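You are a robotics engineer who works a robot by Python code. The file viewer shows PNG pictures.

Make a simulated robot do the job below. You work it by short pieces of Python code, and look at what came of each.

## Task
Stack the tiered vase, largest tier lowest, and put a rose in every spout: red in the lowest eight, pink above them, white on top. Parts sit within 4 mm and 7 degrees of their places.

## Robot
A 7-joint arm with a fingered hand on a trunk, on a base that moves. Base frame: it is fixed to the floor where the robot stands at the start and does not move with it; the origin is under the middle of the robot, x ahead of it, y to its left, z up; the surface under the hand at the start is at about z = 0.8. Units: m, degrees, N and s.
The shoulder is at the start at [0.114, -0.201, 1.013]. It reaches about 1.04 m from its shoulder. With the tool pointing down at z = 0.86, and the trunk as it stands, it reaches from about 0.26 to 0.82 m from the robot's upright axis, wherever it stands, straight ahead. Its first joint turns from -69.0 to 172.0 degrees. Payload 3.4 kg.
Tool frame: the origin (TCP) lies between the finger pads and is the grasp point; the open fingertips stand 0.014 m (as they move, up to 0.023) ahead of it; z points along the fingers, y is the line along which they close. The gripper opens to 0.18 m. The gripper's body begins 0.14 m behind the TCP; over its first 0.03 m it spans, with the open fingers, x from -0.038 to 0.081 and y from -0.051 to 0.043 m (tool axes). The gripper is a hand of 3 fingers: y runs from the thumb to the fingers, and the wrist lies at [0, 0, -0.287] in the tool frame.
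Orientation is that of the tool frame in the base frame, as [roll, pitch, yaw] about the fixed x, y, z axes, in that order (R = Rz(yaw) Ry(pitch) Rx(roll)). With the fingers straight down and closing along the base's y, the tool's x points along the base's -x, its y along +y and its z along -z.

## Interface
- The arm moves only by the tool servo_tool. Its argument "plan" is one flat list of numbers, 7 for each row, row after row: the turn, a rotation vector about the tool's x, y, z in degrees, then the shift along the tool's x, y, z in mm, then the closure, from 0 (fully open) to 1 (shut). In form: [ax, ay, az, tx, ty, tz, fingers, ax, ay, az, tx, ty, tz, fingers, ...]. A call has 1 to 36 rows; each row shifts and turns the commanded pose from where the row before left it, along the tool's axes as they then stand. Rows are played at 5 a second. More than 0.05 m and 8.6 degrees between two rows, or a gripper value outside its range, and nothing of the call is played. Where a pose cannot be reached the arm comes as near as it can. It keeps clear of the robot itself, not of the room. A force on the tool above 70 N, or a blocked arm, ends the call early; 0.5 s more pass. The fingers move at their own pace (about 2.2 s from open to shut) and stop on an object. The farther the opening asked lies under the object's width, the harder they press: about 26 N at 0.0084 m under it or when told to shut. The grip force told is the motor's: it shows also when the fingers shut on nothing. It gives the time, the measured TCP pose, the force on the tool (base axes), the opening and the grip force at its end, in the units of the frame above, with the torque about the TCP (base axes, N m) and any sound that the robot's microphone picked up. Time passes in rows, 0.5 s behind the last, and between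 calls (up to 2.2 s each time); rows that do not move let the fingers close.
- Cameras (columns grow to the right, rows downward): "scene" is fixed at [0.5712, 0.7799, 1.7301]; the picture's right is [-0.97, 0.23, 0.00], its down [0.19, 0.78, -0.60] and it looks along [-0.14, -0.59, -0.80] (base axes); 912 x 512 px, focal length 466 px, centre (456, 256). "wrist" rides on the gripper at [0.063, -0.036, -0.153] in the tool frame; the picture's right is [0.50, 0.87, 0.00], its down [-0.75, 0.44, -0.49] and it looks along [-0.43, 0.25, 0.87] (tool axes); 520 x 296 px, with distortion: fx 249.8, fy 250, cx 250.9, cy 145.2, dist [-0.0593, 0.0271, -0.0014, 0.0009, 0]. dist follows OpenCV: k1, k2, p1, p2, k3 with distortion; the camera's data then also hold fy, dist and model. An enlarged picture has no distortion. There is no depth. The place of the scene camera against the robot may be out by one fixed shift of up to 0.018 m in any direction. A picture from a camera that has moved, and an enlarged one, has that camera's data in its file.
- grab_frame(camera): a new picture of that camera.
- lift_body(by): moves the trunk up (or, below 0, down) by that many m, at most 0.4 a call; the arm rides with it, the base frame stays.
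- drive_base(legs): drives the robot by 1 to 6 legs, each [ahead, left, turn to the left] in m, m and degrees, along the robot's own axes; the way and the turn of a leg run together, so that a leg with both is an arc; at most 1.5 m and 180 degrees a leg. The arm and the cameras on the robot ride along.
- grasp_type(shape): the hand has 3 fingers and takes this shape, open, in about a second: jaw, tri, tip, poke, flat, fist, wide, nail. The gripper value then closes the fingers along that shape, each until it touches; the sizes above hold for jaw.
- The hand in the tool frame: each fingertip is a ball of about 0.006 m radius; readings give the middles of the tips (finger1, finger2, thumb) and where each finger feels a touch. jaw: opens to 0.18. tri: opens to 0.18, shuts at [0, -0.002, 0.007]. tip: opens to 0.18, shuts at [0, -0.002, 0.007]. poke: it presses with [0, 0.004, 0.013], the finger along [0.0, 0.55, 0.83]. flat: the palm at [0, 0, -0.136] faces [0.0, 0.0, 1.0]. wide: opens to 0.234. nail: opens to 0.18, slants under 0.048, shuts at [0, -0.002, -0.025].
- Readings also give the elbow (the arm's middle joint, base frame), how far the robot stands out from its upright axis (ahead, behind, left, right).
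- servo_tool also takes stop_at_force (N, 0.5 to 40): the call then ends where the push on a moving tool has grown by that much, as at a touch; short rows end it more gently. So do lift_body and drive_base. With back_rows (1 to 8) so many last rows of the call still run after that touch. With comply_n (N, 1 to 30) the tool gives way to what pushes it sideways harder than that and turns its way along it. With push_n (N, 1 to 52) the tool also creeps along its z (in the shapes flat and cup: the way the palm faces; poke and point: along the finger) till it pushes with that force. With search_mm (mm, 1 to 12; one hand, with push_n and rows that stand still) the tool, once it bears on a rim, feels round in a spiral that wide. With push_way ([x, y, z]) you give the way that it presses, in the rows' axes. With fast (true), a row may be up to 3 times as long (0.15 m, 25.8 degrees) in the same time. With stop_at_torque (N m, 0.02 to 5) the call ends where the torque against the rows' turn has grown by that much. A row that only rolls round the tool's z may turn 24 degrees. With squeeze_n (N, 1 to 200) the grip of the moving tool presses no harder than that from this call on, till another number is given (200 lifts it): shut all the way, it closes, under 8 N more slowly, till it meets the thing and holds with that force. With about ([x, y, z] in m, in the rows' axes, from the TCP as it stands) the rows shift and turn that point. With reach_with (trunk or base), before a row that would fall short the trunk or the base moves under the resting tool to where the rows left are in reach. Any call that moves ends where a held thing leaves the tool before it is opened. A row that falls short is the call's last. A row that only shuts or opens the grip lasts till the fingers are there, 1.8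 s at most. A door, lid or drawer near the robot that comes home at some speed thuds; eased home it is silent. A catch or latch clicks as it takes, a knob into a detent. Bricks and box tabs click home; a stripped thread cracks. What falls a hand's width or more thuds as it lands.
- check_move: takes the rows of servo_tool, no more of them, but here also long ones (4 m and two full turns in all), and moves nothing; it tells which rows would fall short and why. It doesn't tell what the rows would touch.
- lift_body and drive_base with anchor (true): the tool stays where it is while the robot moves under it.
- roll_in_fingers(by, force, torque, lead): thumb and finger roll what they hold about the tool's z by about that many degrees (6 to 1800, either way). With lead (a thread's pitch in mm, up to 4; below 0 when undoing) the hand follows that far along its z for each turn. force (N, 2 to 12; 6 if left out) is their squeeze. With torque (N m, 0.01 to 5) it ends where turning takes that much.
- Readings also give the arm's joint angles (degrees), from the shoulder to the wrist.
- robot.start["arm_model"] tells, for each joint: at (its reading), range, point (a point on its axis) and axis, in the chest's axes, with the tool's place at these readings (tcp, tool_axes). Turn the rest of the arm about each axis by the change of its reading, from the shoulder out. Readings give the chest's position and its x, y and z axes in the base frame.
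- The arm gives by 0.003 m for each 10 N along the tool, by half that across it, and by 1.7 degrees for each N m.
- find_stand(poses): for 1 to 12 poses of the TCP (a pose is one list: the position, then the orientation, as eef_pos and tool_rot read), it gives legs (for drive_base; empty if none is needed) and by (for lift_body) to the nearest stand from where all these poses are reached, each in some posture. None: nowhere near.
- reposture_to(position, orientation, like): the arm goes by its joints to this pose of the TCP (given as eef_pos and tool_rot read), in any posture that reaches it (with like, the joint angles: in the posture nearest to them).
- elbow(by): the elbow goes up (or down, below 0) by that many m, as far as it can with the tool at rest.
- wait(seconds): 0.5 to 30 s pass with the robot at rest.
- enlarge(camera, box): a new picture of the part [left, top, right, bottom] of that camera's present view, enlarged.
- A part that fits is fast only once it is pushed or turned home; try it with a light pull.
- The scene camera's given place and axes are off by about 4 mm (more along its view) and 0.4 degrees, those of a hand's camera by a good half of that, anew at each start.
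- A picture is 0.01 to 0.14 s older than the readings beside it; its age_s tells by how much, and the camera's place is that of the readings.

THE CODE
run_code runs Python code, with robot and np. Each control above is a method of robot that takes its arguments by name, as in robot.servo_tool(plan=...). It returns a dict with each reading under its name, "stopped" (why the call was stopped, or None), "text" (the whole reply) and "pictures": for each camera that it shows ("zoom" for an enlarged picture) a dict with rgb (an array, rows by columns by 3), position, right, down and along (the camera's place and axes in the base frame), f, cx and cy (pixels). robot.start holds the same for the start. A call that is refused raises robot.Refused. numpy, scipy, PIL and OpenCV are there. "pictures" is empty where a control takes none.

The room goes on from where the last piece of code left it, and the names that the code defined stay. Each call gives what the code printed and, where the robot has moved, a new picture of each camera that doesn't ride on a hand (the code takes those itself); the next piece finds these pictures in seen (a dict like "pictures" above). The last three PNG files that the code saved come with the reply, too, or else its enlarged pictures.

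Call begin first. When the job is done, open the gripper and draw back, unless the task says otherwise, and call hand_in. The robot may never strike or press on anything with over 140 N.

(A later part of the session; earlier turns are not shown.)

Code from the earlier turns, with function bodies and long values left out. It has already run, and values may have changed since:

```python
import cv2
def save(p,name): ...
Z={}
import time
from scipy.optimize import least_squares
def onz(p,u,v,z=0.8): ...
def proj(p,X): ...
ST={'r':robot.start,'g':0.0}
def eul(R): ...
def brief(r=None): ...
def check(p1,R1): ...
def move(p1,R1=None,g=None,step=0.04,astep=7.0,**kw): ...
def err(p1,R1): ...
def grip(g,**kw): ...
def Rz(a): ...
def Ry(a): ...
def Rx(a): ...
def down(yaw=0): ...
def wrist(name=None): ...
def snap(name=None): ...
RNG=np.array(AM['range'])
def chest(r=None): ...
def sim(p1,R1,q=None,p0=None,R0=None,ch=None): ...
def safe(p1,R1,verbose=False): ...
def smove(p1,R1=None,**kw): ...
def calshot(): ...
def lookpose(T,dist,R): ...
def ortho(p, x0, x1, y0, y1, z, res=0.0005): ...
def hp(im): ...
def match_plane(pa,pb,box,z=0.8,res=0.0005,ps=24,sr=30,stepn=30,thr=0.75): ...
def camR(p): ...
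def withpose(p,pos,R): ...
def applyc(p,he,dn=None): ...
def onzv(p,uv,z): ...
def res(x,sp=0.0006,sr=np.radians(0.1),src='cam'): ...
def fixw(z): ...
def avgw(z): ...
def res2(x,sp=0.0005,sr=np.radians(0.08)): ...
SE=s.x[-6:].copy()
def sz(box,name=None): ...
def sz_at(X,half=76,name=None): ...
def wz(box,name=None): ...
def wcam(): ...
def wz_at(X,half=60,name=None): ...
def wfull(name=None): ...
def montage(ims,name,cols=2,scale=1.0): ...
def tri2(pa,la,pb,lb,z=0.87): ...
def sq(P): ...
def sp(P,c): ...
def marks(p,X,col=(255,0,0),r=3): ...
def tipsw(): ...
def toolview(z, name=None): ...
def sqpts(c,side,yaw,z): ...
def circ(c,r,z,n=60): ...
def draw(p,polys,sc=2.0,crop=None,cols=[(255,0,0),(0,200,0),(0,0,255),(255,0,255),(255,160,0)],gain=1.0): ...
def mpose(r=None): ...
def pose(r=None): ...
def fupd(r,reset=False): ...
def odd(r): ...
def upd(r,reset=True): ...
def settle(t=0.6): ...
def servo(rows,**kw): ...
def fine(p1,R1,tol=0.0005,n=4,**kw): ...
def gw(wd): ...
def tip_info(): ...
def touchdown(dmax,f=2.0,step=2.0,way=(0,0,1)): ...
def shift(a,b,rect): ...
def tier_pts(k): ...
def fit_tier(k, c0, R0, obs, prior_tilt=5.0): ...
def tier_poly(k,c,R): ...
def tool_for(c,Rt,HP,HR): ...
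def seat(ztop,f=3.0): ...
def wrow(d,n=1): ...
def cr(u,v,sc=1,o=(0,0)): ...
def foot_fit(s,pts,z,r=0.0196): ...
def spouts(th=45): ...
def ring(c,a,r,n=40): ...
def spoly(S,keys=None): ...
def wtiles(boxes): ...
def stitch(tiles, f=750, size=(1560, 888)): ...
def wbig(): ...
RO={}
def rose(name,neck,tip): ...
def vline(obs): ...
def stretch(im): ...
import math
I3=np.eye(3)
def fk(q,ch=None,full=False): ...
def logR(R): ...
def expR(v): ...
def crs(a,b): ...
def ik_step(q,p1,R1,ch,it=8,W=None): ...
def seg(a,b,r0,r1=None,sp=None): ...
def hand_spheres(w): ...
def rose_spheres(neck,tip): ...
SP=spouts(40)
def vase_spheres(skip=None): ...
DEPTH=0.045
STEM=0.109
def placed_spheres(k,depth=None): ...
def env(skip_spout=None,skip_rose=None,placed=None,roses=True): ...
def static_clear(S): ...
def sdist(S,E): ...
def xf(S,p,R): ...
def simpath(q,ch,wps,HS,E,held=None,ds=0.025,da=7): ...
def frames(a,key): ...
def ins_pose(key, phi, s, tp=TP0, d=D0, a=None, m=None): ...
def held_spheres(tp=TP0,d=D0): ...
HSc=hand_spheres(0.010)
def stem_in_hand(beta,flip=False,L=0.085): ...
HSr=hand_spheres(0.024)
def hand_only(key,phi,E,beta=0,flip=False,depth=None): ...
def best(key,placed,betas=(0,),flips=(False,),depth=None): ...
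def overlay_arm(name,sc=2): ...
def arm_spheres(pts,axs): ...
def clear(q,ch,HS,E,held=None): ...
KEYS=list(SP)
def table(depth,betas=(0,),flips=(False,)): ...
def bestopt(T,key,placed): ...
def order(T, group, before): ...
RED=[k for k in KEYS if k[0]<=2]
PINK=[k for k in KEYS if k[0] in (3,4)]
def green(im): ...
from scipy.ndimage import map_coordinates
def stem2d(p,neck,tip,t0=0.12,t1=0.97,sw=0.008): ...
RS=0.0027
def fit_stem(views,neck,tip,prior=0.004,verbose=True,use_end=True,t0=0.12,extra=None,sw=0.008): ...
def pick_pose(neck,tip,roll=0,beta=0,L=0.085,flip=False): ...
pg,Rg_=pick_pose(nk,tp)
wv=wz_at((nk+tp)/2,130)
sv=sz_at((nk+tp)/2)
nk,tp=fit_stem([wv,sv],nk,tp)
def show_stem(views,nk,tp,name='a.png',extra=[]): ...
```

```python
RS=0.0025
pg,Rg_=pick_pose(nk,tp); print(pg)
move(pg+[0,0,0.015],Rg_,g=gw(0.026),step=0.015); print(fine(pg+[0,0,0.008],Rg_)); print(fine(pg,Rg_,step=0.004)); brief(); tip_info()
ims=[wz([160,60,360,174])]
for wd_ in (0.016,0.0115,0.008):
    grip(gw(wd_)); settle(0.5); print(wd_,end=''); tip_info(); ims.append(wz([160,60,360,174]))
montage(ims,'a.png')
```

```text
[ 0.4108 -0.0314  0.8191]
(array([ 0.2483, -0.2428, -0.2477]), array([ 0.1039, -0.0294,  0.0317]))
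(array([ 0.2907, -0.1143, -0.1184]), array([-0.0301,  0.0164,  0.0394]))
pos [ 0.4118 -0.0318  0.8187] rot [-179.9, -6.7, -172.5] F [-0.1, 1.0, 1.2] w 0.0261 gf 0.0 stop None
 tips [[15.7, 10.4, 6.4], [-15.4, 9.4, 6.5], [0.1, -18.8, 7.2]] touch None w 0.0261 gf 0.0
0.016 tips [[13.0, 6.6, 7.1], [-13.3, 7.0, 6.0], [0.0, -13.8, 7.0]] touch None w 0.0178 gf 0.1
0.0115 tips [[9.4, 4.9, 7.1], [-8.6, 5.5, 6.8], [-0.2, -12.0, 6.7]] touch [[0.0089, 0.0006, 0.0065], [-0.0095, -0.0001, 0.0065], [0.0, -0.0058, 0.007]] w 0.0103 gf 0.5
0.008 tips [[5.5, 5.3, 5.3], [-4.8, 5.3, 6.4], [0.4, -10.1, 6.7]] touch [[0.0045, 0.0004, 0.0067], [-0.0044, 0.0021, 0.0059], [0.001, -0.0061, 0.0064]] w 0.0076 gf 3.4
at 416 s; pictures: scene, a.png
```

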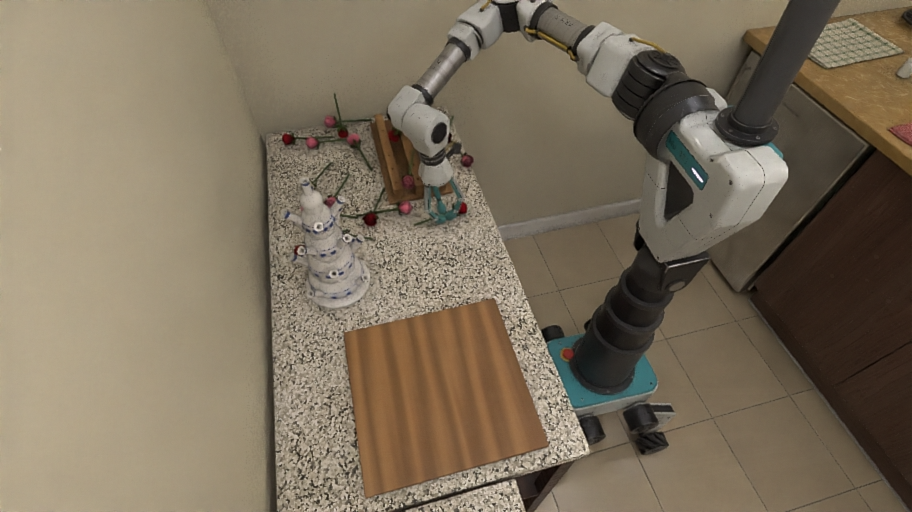

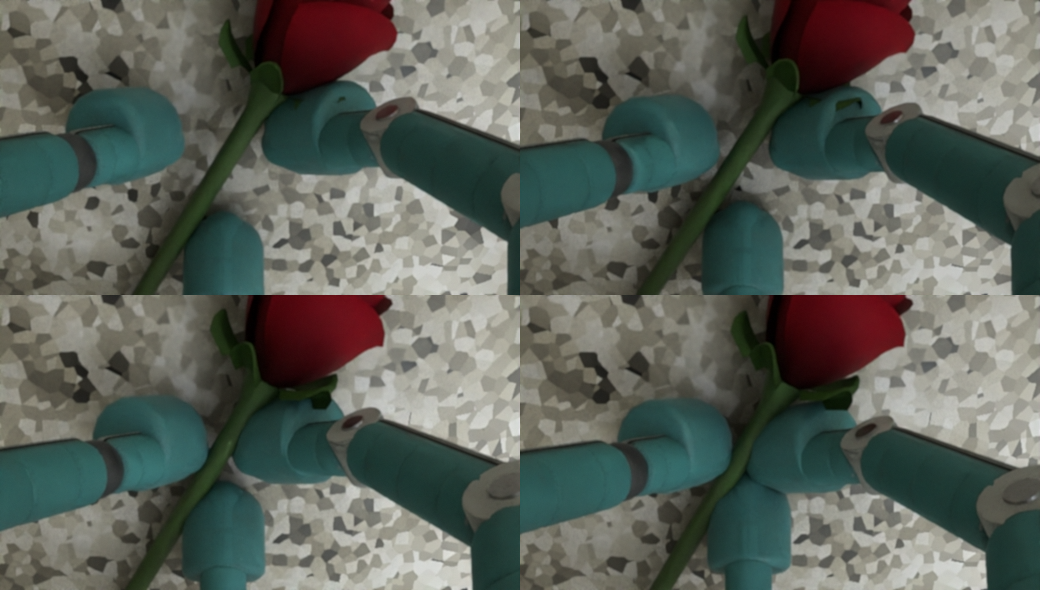

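```python
def held_views(half=150):
    p,R=pose(); nk_=p+R@(IH['tp']-IH['d']*STEM); tp_=p+R@IH['tp']
    return [wz([90,60,350,250]),sz_at((nk_+tp_)/2)],nk_,tp_
def measure_held(views=None,show='a.png',prior=0.006,sw=0.008):
    V,nk_,tp_=held_views(); V=views or V; p,R=pose()
    def ex(a,b):
        a=R.T@(a-p); b=R.T@(b-p); g=a+(b-a)*(0-a[0])/(b[0]-a[0]); return (g[1:]-[-0.0025,0.0065])/0.002
    nk_,tp_=fit_stem(V,nk_,tp_,prior=prior,t0=0.3,extra=ex,sw=sw)
    IH['tp']=R.T@(tp_-p); IH['d']=R.T@(tp_-nk_)/STEM; print(' in hand tip',(IH['tp']*1000).round(1),'d',IH['d'].round(3))
    if show: show_stem(V,nk_,tp_,show)
    return V
IH={'tp':np.array([-0.085,-0.003,0.007]),'d':np.array([-1.,0,0])}
servo(wrow([0,0,20],5)); settle(1); tip_info(); measure_held()
settle(8); tip_info(); measure_held()
```

```text
tips [[7.2, 5.0, 7.5], [-7.9, 5.8, 7.5], [-0.7, -10.2, 6.9]] touch [[0.0071, -0.0007, 0.007], [-0.008, 0.0005, 0.0021], [0.0003, -0.0055, 0.0057]] w 0.0074 gf 0.9
stem neck [ 0.3888 -0.0416  0.8359] tip [ 0.4927 -0.011   0.8243] az 16.4 el -6.1 views [(40, np.float64(5.4), True)] cost 1.9 moved [-2.1 13.6  1.2]
 in hand tip [-84.6  10.8   5.8] d [-0.988  0.155 -0.009]
 tips [[9.4, 5.3, 6.7], [-8.9, 5.0, 6.8], [-0.7, -10.2, 6.9]] touch None w 0.0089 gf 0.0
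Traceback (most recent call last):
  File "code76", line 14, in <module>
    settle(8); tip_info(); measure_held()
                           ~~~~~~~~~~~~^^
  File "code76", line 8, in measure_held
    nk_,tp_=fit_stem(V,nk_,tp_,prior=prior,t0=0.3,extra=ex,sw=sw)
            ~~~~~~~~^^^^^^^^^^^^^^^^^^^^^^^^^^^^^^^^^^^^^^^^^^^^^
  File "code74", line 52, in fit_stem
    s=least_squares(f,np.r_[tip,0,0],x_scale=[1e-3]*3+[1e-2]*2,loss='soft_l1')
ValueError: could not broadcast input array from shape (46,) into shape (45,)
at 427 s; pictures: scene, a.png
```

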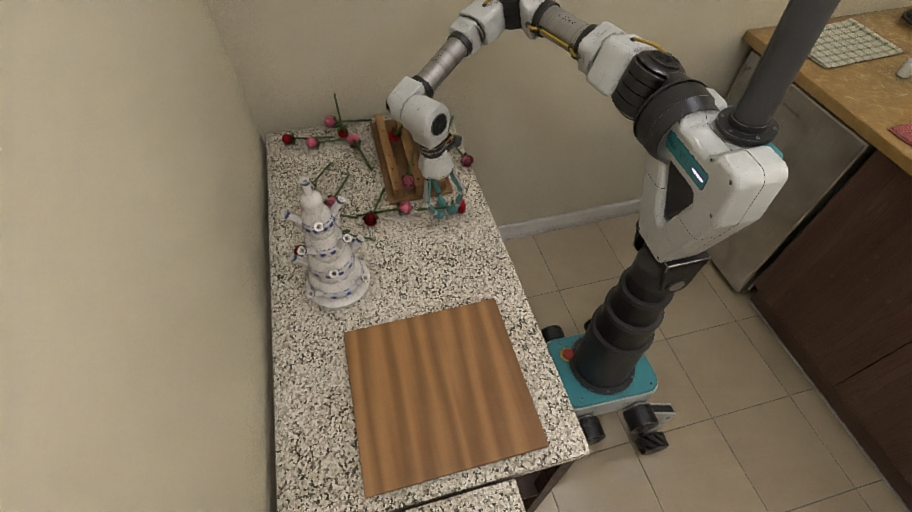

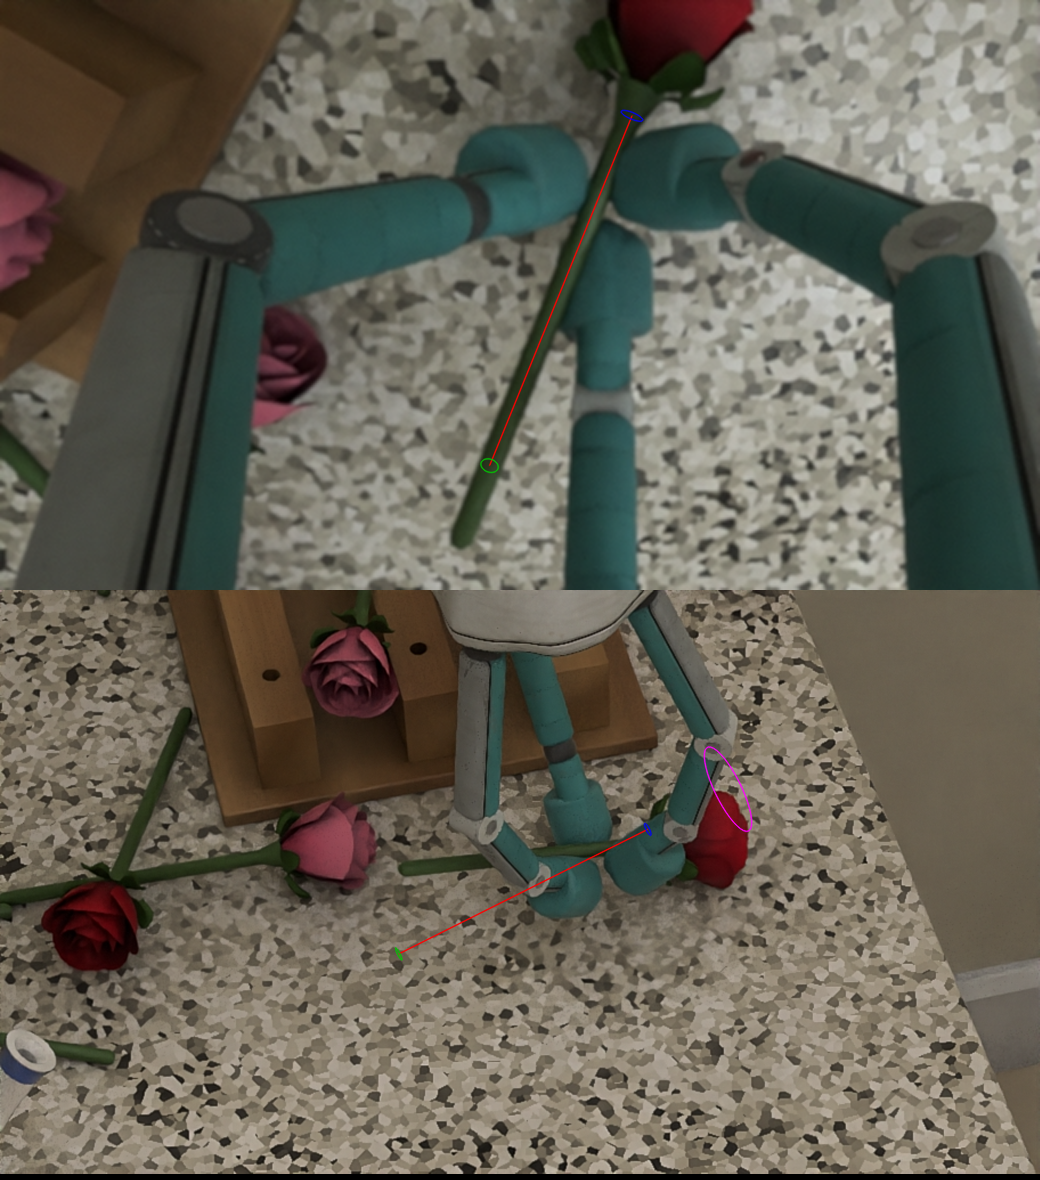

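```python
V,_,_=held_views(); montage([draw(V[0],[],2),draw(V[1],[],1.14)],'a.png',cols=1); r=settle(1); print(r['mean force']); tip_info()
```

```text
[0.15, -0.36, -0.33]
 tips [[9.4, 5.3, 6.7], [-8.9, 5.0, 6.8], [-0.7, -10.2, 6.9]] touch None w 0.0089 gf 0.1
at 428 s; pictures: scene, a.png
```

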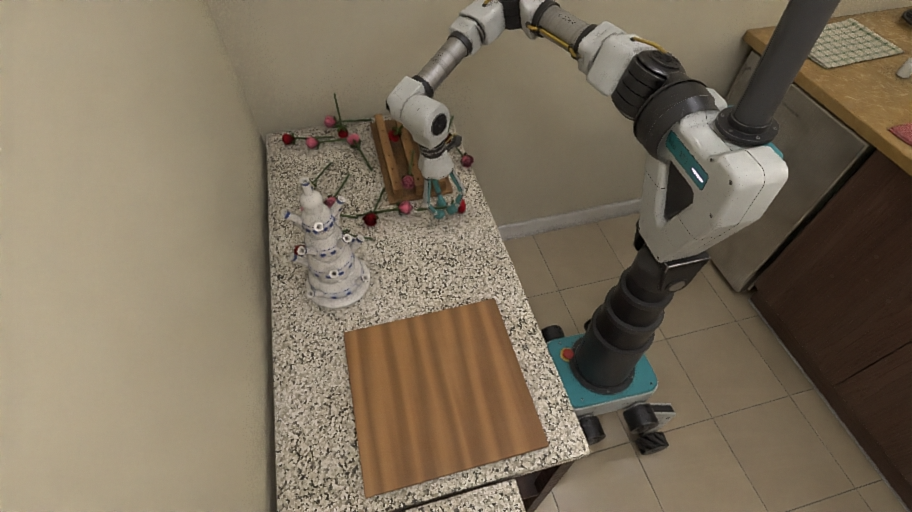

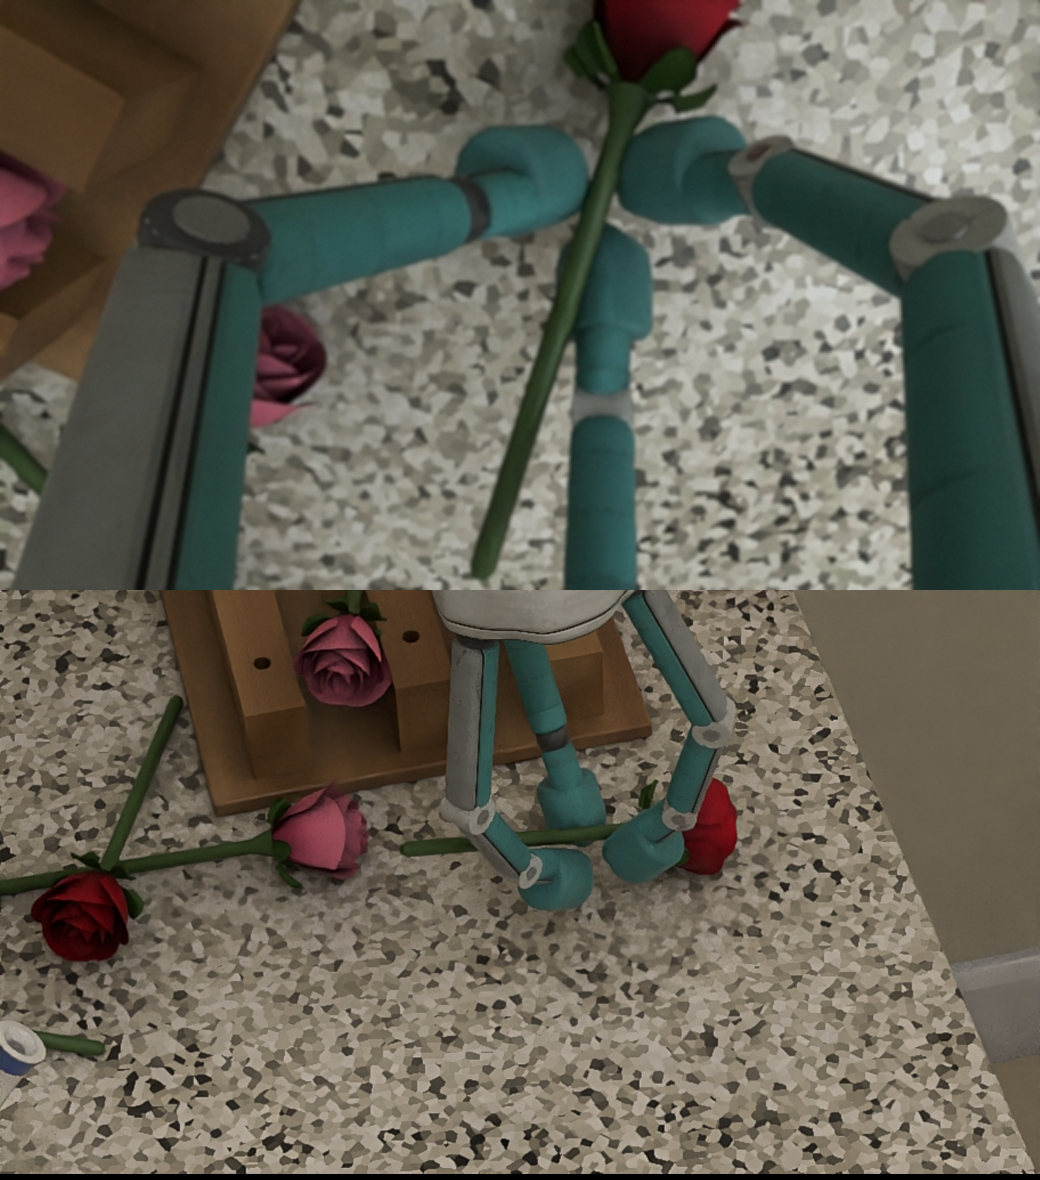

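```python
servo(wrow([0,0,-19],5)); grip(gw(0.03)); settle(0.5)
p,R=pose(); move(p+[0,0,0.05],R,step=0.012); settle()
import inspect
def fit_stem(views,neck,tip,prior=0.004,verbose=True,use_end=True,t0=0.12,extra=None,sw=0.008,endtol=0.012):
    n0,t0_=neck.copy(),tip.copy(); d0=(tip-neck)/np.linalg.norm(tip-neck); d=d0
    u1=np.cross(d0,[0.1,0.2,1]);u1/=np.linalg.norm(u1);u2=np.cross(d0,u1); x=np.r_[tip,0,0]
    for it in range(3):
        ob=[(p,stem2d(p,neck,tip,t0=t0,sw=sw if it<2 else 0.004)) for p in views]; ob=[(p,o) for p,o in ob if o]
        for p,o in ob:
            if o['end'] is not None:
                k=p['f']/((tip-p['position'])@p['along'])
                if not use_end or abs((o['end']-proj(p,tip)[0])@o['e'])/k>endtol: o['end']=None
        def f(x):
            tp=x[:3]; d=d0+x[3]*u1+x[4]*u2; d=d/np.linalg.norm(d); nk=tp-d*STEM; out=[]
            for p,o in ob:
                a,b=proj(p,[nk,tp]); e=(b-a)/np.linalg.norm(b-a); k=p['f']/((tp-p['position'])@p['along'])
                out.append((o['pts']-a)@[-e[1],e[0]]/k/0.0005*(3/len(o['pts']))**0.5)
                if o['end'] is not None:
                    v=tp-p['position']; v/=np.linalg.norm(v); out.append([((o['end']-b)@e/k-RS*abs(v@d)*0.8)/0.0008])
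            out+=[(tp-t0_)/prior,(nk-(t0_-d0*STEM))/prior]
            if extra: out.append(extra(nk,tp))
            return np.concatenate(out)
        s=least_squares(f,x,x_scale=[1e-3]*3+[1e-2]*2,loss='soft_l1'); x=s.x
        tip=x[:3].copy(); d=d0+x[3]*u1+x[4]*u2; d/=np.linalg.norm(d); neck=tip-d*STEM
    FS['n']=len(ob); FS['cost']=s.cost; FS['ends']=sum(o['end'] is not None for p,o in ob)
    if verbose: print('stem neck',neck,'tip',tip,'az %.1f el %.1f'%(np.degrees(np.arctan2(d[1],d[0])),np.degrees(np.arcsin(d[2]))),'views',[(len(o['pts']),float(round(o['w']*1000,1)),o['end'] is not None) for p,o in ob],'cost %.1f'%s.cost,'moved',((tip-t0_)*1000).round(1))
    return neck,tip
FS={}
wv=wz_at((nk+tp)/2,130); sv=sz_at((nk+tp)/2)
nk,tp=fit_stem([wv,sv],nk,tp,prior=0.01,sw=0.015); show_stem([wv,sv],nk,tp)
```

```text
>> stopped in row 2: the held thing left the tool; the commanded pose is now the measured one
stem neck [ 0.3882 -0.0429  0.8179] tip [ 0.4927 -0.0148  0.805 ] az 15.1 el -6.8 views [(36, 5.1, False), (36, 4.6, False)] cost 0.7 moved [-1.4  8.9  2.7]
at 432 s; pictures: scene, a.png
```

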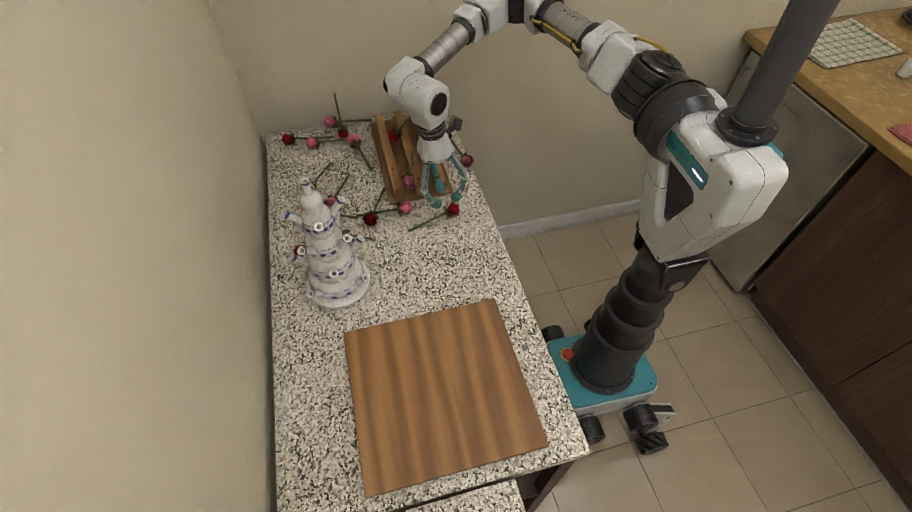

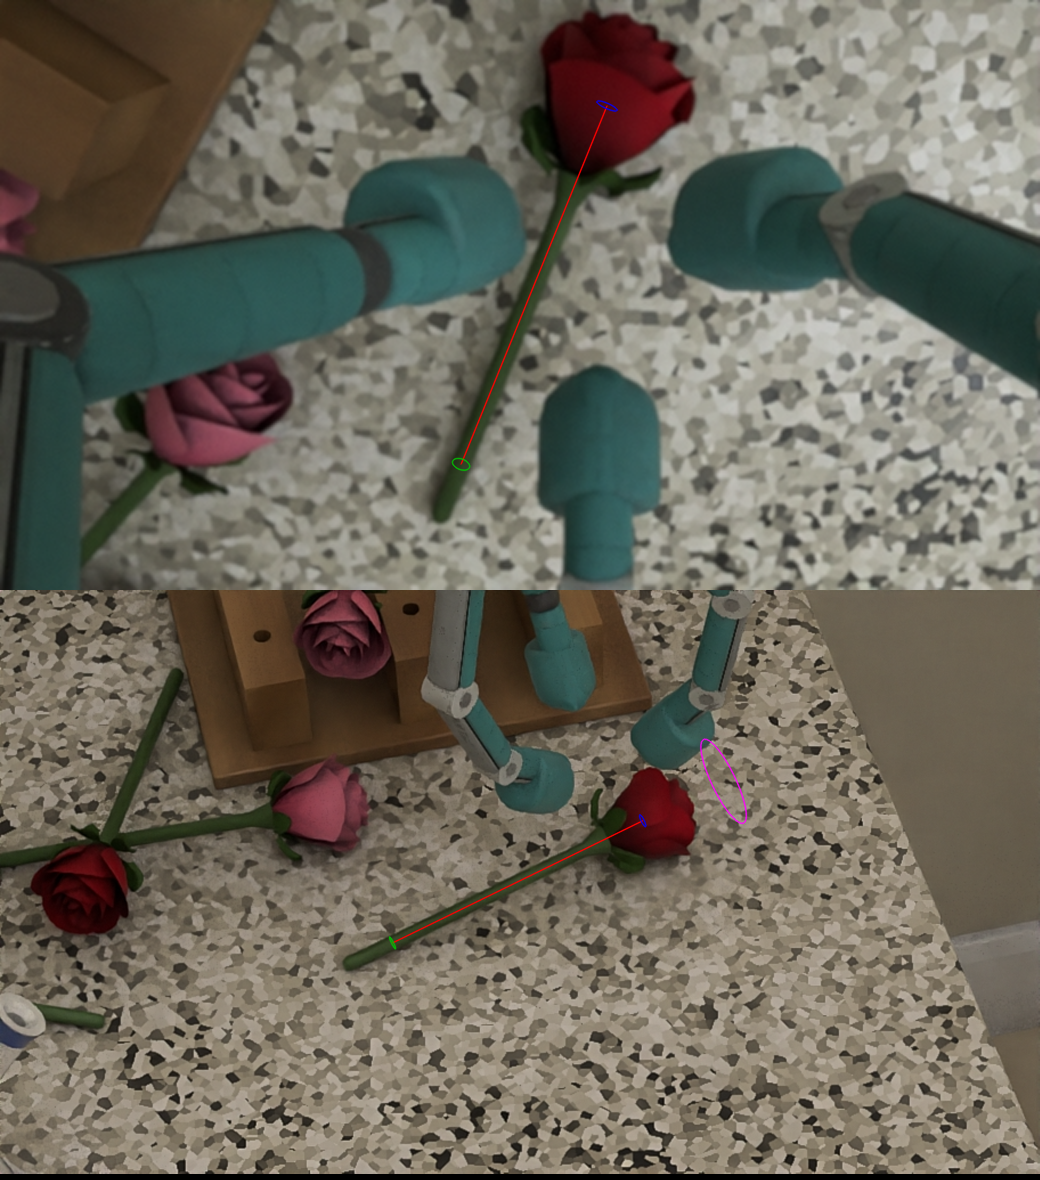

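```python
nk,tp=fit_stem([wv,sv],nk,tp,prior=0.02,endtol=0.03)
def test_grip(nk,tp,L,wds,sq=None):
    pg,Rg_=pick_pose(nk,tp,L=L)
    move(pg+[0,0,0.03],Rg_,g=gw(0.022),step=0.02); fine(pg+[0,0,0.008],Rg_,step=0.012); fine(pg,Rg_,step=0.004)
    ims=[wz([160,60,360,174])]
    for wd_ in wds:
        grip(gw(wd_),squeeze_n=sq or 200); settle(0.7); print(wd_,end=''); tip_info()
    ims.append(wz([160,60,360,174]))
    IH.update(tp=np.array([-L,-0.003,0.007]),d=np.array([-1.,0,0]))
    r=servo(wrow([0,0,15],5)); settle(1); tip_info(); ims.append(wz([160,60,360,174])); measure_held(show=None,sw=0.012,prior=0.015)
    r=settle(6); print(r['mean force']); tip_info(); ims.append(wz([160,60,360,174])); measure_held(sw=0.012,prior=0.015)
    montage(ims,'b.png')
test_grip(nk,tp,0.092,[0.013,0.004])
```

```text
stem neck [ 0.4077 -0.0377  0.8153] tip [ 0.5122 -0.0095  0.8029] az 15.1 el -6.6 views [(40, 5.1, True), (40, 4.6, True)] cost 1.1 moved [19.5  5.3 -2.1]
0.013 tips [[9.1, 6.5, 6.0], [-8.3, 6.8, 5.6], [0.3, -11.6, 6.6]] touch [None, None, [0.0001, -0.0057, 0.0083]] w 0.0136 gf 2.4
0.004 tips [[3.7, 4.2, 5.3], [-3.7, 3.6, 4.8], [-0.2, -4.9, 3.1]] touch [None, None, [-0.0003, -0.004, 0.0076]] w 0.0101 gf 18.8
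 tips [[3.7, 4.2, 5.3], [-3.7, 3.6, 4.8], [0.4, -3.3, 3.4]] touch [None, None, [0.0, -0.0038, 0.0086]] w 0.0094 gf 17.1
stem neck [ 0.4076 -0.0367  0.8282] tip [ 0.5118 -0.0082  0.814 ] az 15.3 el -7.5 views [(37, 4.6, True), (32, 4.5, True)] cost 1.2 moved [ 0.6  1.7 -4.1]
 in hand tip [-93.5  -1.5  11. ] d [-1.     0.005  0.017]
[-0.07, 0.09, -0.17]
 tips [[3.7, 4.2, 5.3], [-3.7, 3.6, 4.8], [0.4, -3.3, 3.4]] touch [None, None, [0.0007, -0.0045, 0.009]] w 0.0094 gf 17.4
stem neck [ 0.4077 -0.0367  0.8283] tip [ 0.5119 -0.0082  0.8139] az 15.3 el -7.6 views [(37, 4.7, True), (32, 4.6, True)] cost 1.2 moved [ 0.1 -0.  -0.1]
 in hand tip [-93.6  -1.5  11.1] d [-1.     0.005  0.02 ]
at 449 s; pictures: scene, a.png, b.png
```

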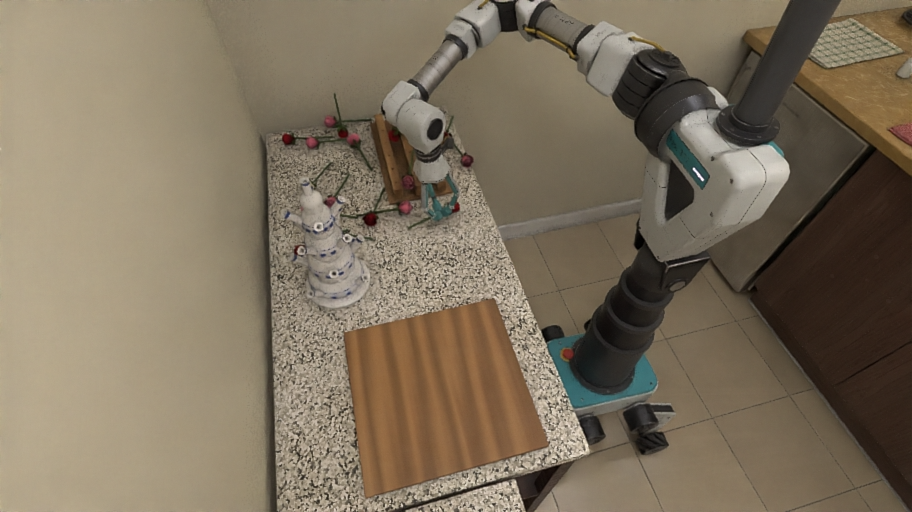

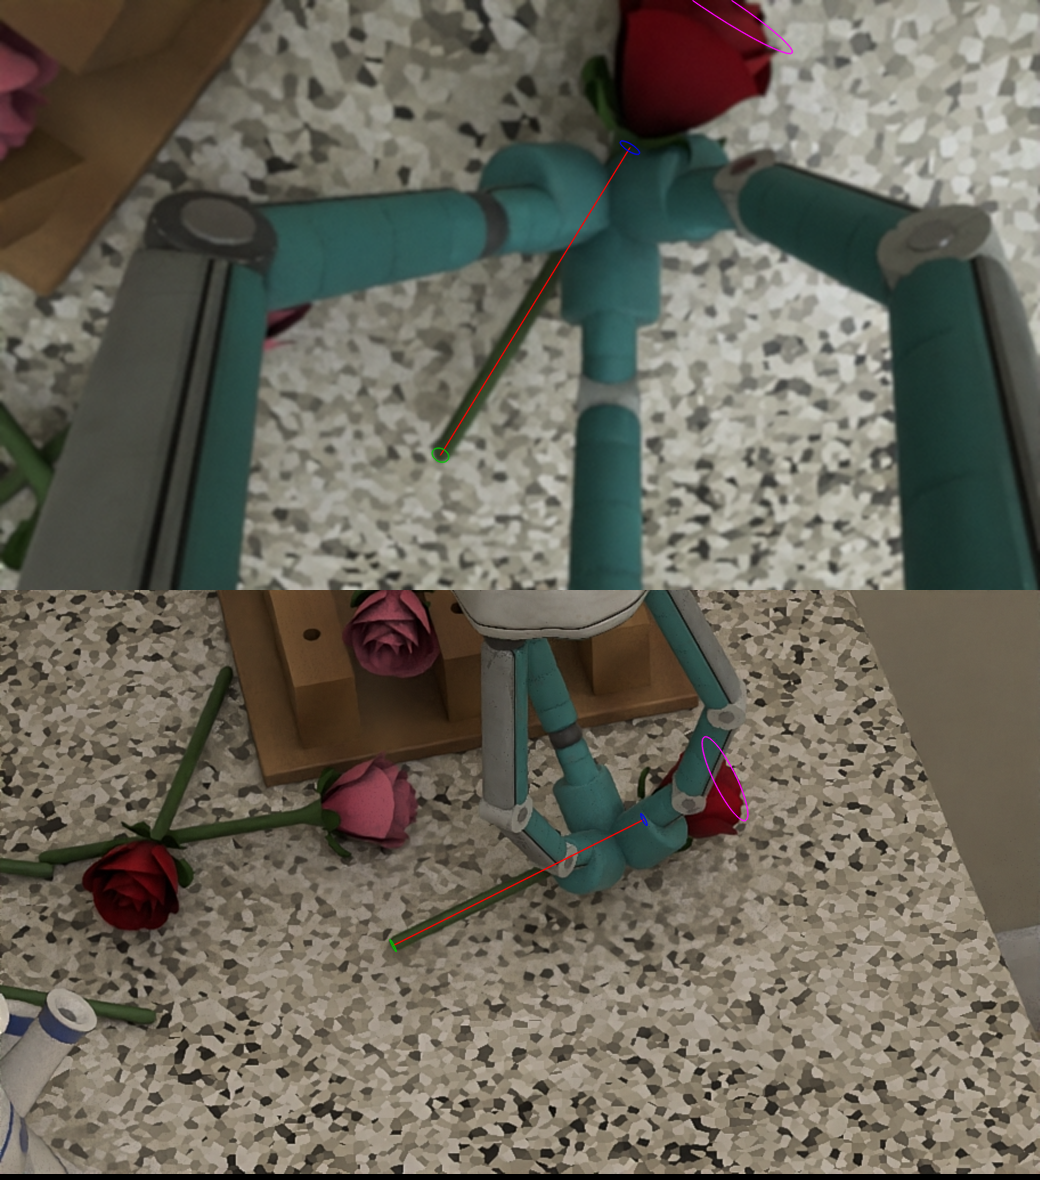

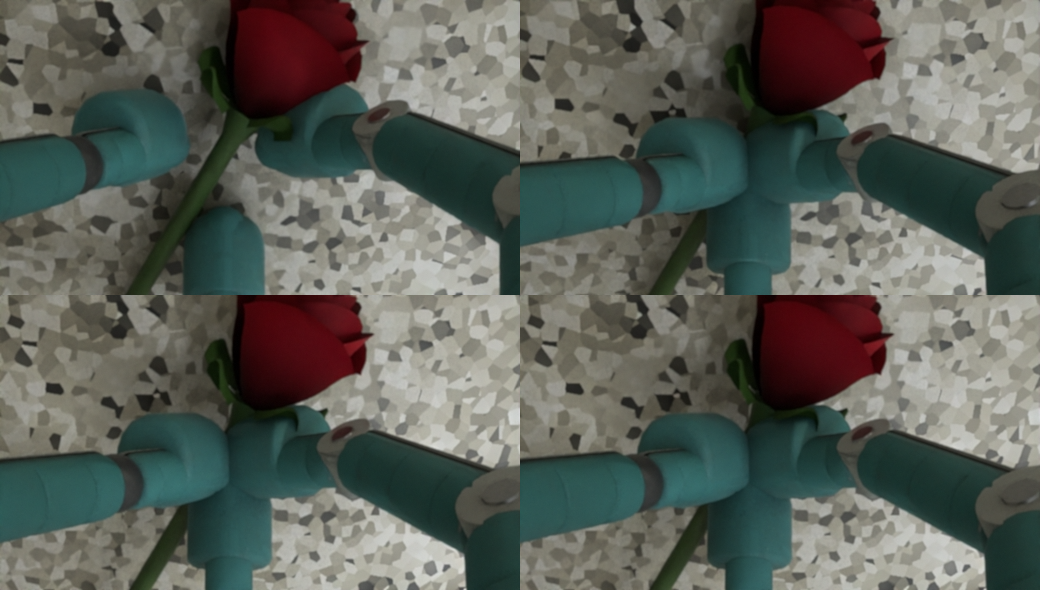

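```python
def axis_at(key,th):
    if key==(5,0) or th is None: return SP[key][1]
    r=np.r_[SP[key][1][:2],0]; r/=np.linalg.norm(r); return r*math.sin(math.radians(th))+np.array([0,0,math.cos(math.radians(th))])
def slerpR(R0,R1,t): return R0@expR(logR(R0.T@R1)*t)
def swing_down(R):
    z=R[:,2]; ax=np.cross(z,[0,0,-1.]); s=np.linalg.norm(ax)
    Rd=(expR(ax/s*math.atan2(s,-z[2])) if s>1e-6 else I3)@R
    return math.degrees(math.atan2(-Rd[1,0],-Rd[0,0]))
def ins_path(key,pe,pf,the=None,depth=None,tp=None,d=None):
    depth=depth or DEPTH; tp=IH['tp'] if tp is None else tp; d=IH['d'] if d is None else d
    W=[]
    for s_ in (0.006,-0.004,-0.016,-depth):
        t=np.clip((0.0-s_)/depth,0,1); th=None if the is None else the+(40-the)*np.clip((-0.004-s_)/0.016,0,1)
        W.append(ins_pose(key,pe+(pf-pe)*t,s_,tp,d,a=axis_at(key,th)))
    return W
def hand_score(W,E,Eh,tp,d,back=0.03):
    Wr=np.vstack([HSr,[[0,0,-0.287,0.058]]]); Wc=np.vstack([HSc,[[0,0,-0.287,0.058]]]); G=held_spheres(tp,d)
    H=np.vstack([xf(Wc,p,R) for p,R in W]+[xf(Wr,W[-1][0]-W[-1][1][:,2]*b,W[-1][1]) for b in (0,back/2,back)])
    w_,t_=static_clear(H); GG=np.vstack([xf(G,p,R) for p,R in W[:2]])
    return np.array([w_.min(),t_.min()-0.01,sdist(H,E),static_clear(GG)[0].min()])
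HSc=hand_spheres(0.004); HSr=hand_spheres(0.022)
def phi_options(key,placed=None,the=None,depth=None,tp=None,d=None,step=8,dmax=32):
    tp=IH['tp'] if tp is None else tp; d=IH['d'] if d is None else d
    E=env(key,placed=placed); out=[]
    for pf in range(-112,113,step):
        for pe in range(pf-dmax,pf+dmax+1,16):
            c=hand_score(ins_path(key,pe,pf,the,depth,tp,d),E,None,tp,d)
            out.append((min(c[:3]),pe,pf,c))
    out.sort(key=lambda o:-o[0]); return out
for key,the in [((2,0),31),((2,2),None),((1,1),None),((1,3),None),((2,1),None)]:
    o=phi_options(key,the=the)
    print(key,[(int(x[0]*1000),x[1],x[2]) for x in o if x[2]<0][:4],[(int(x[0]*1000),x[1],x[2]) for x in o if x[2]>0][:4],(o[0][3]*1000).round(0))
print(onz(applyc(Z['leg'],SE),617,275,0.77),onz(applyc(Z['leg'],SE),553,293,0.77))
```

```text
(2, 0) [(6, -64, -80), (6, -72, -56), (6, -56, -56), (5, -64, -64)] [(3, 72, 72), (0, 80, 80), (-1, 64, 80), (-4, 64, 64)] [  8. 104.   7.  13.]
(2, 2) [(25, -120, -104), (25, -104, -104), (25, -88, -104), (25, -72, -104)] [(26, 96, 96), (26, 112, 96), (22, 80, 96), (22, 88, 104)] [219.  65.  27. 247.]
(1, 1) [(16, -96, -96), (16, -80, -96), (1, -104, -88), (1, -88, -88)] [(19, 88, 88), (15, 104, 88), (11, 72, 88), (11, 80, 80)] [249.  20.  20. 239.]
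(1, 3) [(9, -88, -56), (9, -72, -56), (9, -56, -56), (8, -96, -80)] [(-21, 32, 48), (-23, 40, 40), (-26, 24, 40), (-29, 32, 32)] [49. 62. 10. 23.]
(2, 1) [(-30, -16, -16), (-31, -24, -24), (-31, -8, -24), (-37, -24, -8)] [(32, 104, 104), (32, 120, 104), (31, 88, 104), (26, 96, 96)] [181.  50.  33. 174.]
[0.2949 0.6111 0.77  ] [0.324  0.6116 0.77  ]
at 449 s; pictures: none, as the robot has not moved
```

```python
def base_xy(): return np.array(ST['r']['robot x, y, heading'][:2])
def ch_at(b):
    cp,cR=chest(); return cp+np.r_[np.array(b)-base_xy(),0],cR
def null_move(q,ch,dz):
    q=np.array(q,float); p1,R1,pts,_=fk(q,ch,True); z1=pts[3][2]+dz
    for i in range(60):
        p,R,pts,axs=fk(q,ch,True); e=z1-pts[3][2]
        if abs(e)<0.003: break
        J=np.vstack([crs(axs,p-pts).T,0.3*axs.T]); nv=np.linalg.svd(J)[2][-1]
        g=sum(nv[k]*np.cross(axs[k],pts[3]-pts[k])[2] for k in range(3))
        if abs(g)<0.01: break
        q2=q+np.degrees(nv*np.clip(e/g,-0.05,0.05))
        if (q2<RNG[:,0]+2).any() or (q2>RNG[:,1]-2).any(): break
        q,_=ik_step(q2,p1,R1,ch)
    return q
def yaw_wps(q,ch,p1,psi):
    # straight move with the tool down, turning the way that joint 7 allows
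    p0,R0=fk(q,ch); psi0=swing_down(R0); dpsi=(psi-psi0+180)%360-180; outs=[]
    for dp in (dpsi,dpsi-360*np.sign(dpsi)):
        if abs(q[6]-dp)>215: continue
        n=max(1,int(abs(dp)/80)+1)
        outs.append([(p0+(p1-p0)*(i+1)/n,down(psi0+dp*(i+1)/n)) for i in range(n)])
    return outs
def approach_wps(key,W,lift=0.03,back=0.07):
    p,R=W[0]; a=SP[key][1]; h=-R[:,2]
    if key==(2,0): return [(p+h*0.14+[-0.01,0,0.005],R),(p+h*0.05+[-0.002,0,0.004],R)]
    return [(p+a*0.02+h*back+[0,0,lift],R),(p+a*0.012,R)]
def plan_place(key,opts,bases,the=None,q0=None,elbows=(0,),top=4,stage_z=1.10,verbose=True,offs=((0.42,-0.25),)):
    q0=np.array(ST['r']['joint angles'] if q0 is None else q0,float); E=env(key); G=held_spheres(IH['tp'],IH['d']); res=[]; ch0=chest(); b0=base_xy()
    for pe,pf in opts:
        W=ins_path(key,pe,pf,the); psi=swing_down(W[0][1])
        for of in offs:
          S0_=np.array([of[0],b0[1]+of[1],stage_z])
          for Y in yaw_wps(q0,ch0,S0_,psi):
            r0=simpath(q0,ch0,Y,HSc,E,G,ds=0.04,da=12)
            if not r0['ok']: continue
            for b in bases:
                b=b0 if b is None else np.array(b); ch=ch_at(b)
                for el in elbows:
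                    q=null_move(r0['q'],ch,el) if el else r0['q']
                    A_=approach_wps(key,W)
                    r=simpath(q,ch,A_,HSc,E,G,ds=0.03,da=8)
                    if not r['ok']: continue
                    r2=simpath(r['q'],ch,W+[(W[-1][0]-W[-1][1][:,2]*0.03,W[-1][1])],HSc,E,None)
                    if not r2['ok']: continue
                    c=np.minimum(r['c'],r2['c']); jm=min(r['jm'],r2['jm'],r0['jm']+5)
                    sc=min(c[0]-0.015,c[1],c[2]-0.005,c[3],c[4]+0.003,r0['c'].min()-0.01,jm*0.002)+0.05*min(c[0],0.06)+0.0001*min(jm,20)-0.004*np.linalg.norm(b-b0)
                    res.append(dict(sc=sc,pe=pe,pf=pf,b=b,el=el,Y=Y,A=A_,W=W,c=c,c2=r2['c'],jm=jm,q=r2['q'],key=key,the=the,of=of))
    res.sort(key=lambda r:-r['sc'])
    if verbose:
        for r in res[:top]: print(key,'sc %.0f'%(r['sc']*1000),'phi',r['pe'],r['pf'],'base',r['b'].round(2),'el',r['el'],'of',r['of'],'c',(r['c']*1000).round(0),'ins',(r['c2'][:4]*1000).round(0),'jm %.0f'%r['jm'],'q',r['q'].round(0))
        if not res: print(key,'no plan')
    return res
RO.pop('Ra')
p,R=pose(); move(p+[0,0,0.12],R,step=0.02); settle(); measure_held(show=None)
t0=time.time()
BASES=[(0,0.1),(0,0.2),None,(-0.05,0.45),(-0.05,0.6)]
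r=plan_place((2,0),[(-64,-80),(-56,-56),(72,72)],BASES,the=31)
r=plan_place((2,2),[(80,96),(72,72),(-80,-96)],BASES)
r=plan_place((1,1),[(80,84),(-80,-96)],BASES)
r=plan_place((1,3),[(-56,-56),(-88,-88)],BASES)
r=plan_place((2,1),[(88,96)],BASES)
print(time.time()-t0)
```

```text
stem neck [ 0.4069 -0.0378  0.948 ] tip [ 0.5112 -0.0092  0.9346] az 15.3 el -7.1 views [(35, 4.5, True), (33, 4.6, True)] cost 0.9 moved [ 0.2 -0.   1.1]
 in hand tip [-93.7  -1.6  10. ] d [-1.     0.006  0.01 ]
(2, 0) sc 8 phi -56 -56 base [0.  0.2] el 0 of (0.42, -0.25) c [ 98.  25. 140.   4.   6.] ins [ 98.  25. 140.   4.] jm 14 q [  73.   34.  -84.   41.  -23.   61. -150.]
(2, 0) sc 7 phi -56 -56 base [0.  0.1] el 0 of (0.42, -0.25) c [ 31.  25. 140.   4.   6.] ins [ 90.  25. 140.   4.] jm 19 q [  72.   29.  -81.   47.  -30.   51. -144.]
(2, 0) sc 3 phi -56 -56 base [0.  0.3] el 0 of (0.42, -0.25) c [101.  27. 139.   5.   6.] ins [101.  27. 139.   5.] jm 0 q [  75.   23.  -93.    2.  -13.   87. -161.]
(2, 2) sc 7 phi 72 72 base [0.  0.2] el 0 of (0.42, -0.25) c [ 90. 146. 146.   4.  25.] ins [ 90. 146. 146.   4.] jm 8 q [  75.   30. -104.   28.   -8.  107.  112.]
(2, 2) sc 6 phi 72 72 base [0.  0.1] el 0 of (0.42, -0.25) c [ 36. 146. 146.   4.  25.] ins [ 82. 146. 146.   4.] jm 8 q [  75.   29. -100.   41.  -11.   93.  117.]
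(2, 2) sc 2 phi -80 -96 base [-0.05  0.45] el 0 of (0.42, -0.25) c [ 81. 252.  99.  23.  31.] ins [ 81. 252.  99.  23.] jm 0 q [  96.    0. -146.   64. -121.  115.   89.]
(2, 2) sc 2 phi -80 -96 base [-0.05  0.6 ] el 0 of (0.42, -0.25) c [ 81. 252.  99.  23.  31.] ins [ 81. 252.  99.  23.] jm 0 q [  98.   17. -146.   71. -133.  109.   89.]
(1, 1) no plan
(1, 3) sc 12 phi -56 -56 base [0.  0.2] el 0 of (0.42, -0.25) c [89. 46. 76.  7. 14.] ins [89. 52. 76.  7.] jm 20 q [  61.   55.  -71.   89. -131.   15.  -29.]
(1, 3) sc 11 phi -56 -56 base [0.  0.3] el 0 of (0.42, -0.25) c [37. 46. 76.  7. 14.] ins [37. 52. 76.  7.] jm 19 q [  51.   61.  -71.   83.  -45.    4. -119.]
(1, 3) sc 9 phi -56 -56 base [-0.05  0.45] el 0 of (0.42, -0.25) c [35. 46. 76.  7.  3.] ins [35. 52. 76.  7.] jm 18 q [  54.   57.  -70.   58.  -17.   25. -148.]
(1, 3) sc 8 phi -56 -56 base [0.  0.1] el 0 of (0.42, -0.25) c [31. 46. 76.  7. 14.] ins [88. 52. 76.  7.] jm 5 q [  69.   46.  -80.   95. -159.   27.    3.]
(2, 1) sc 1 phi 88 96 base [0.  0.1] el 0 of (0.42, -0.25) c [ 39. 183. 106.  28.  37.] ins [ 91. 183. 106.  28.] jm 0 q [ 103.  -19. -140.   97. -163.  101.   14.]
0.915353536605835
at 451 s; pictures: scene, 613_zoom.png, 614_zoom.png
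```

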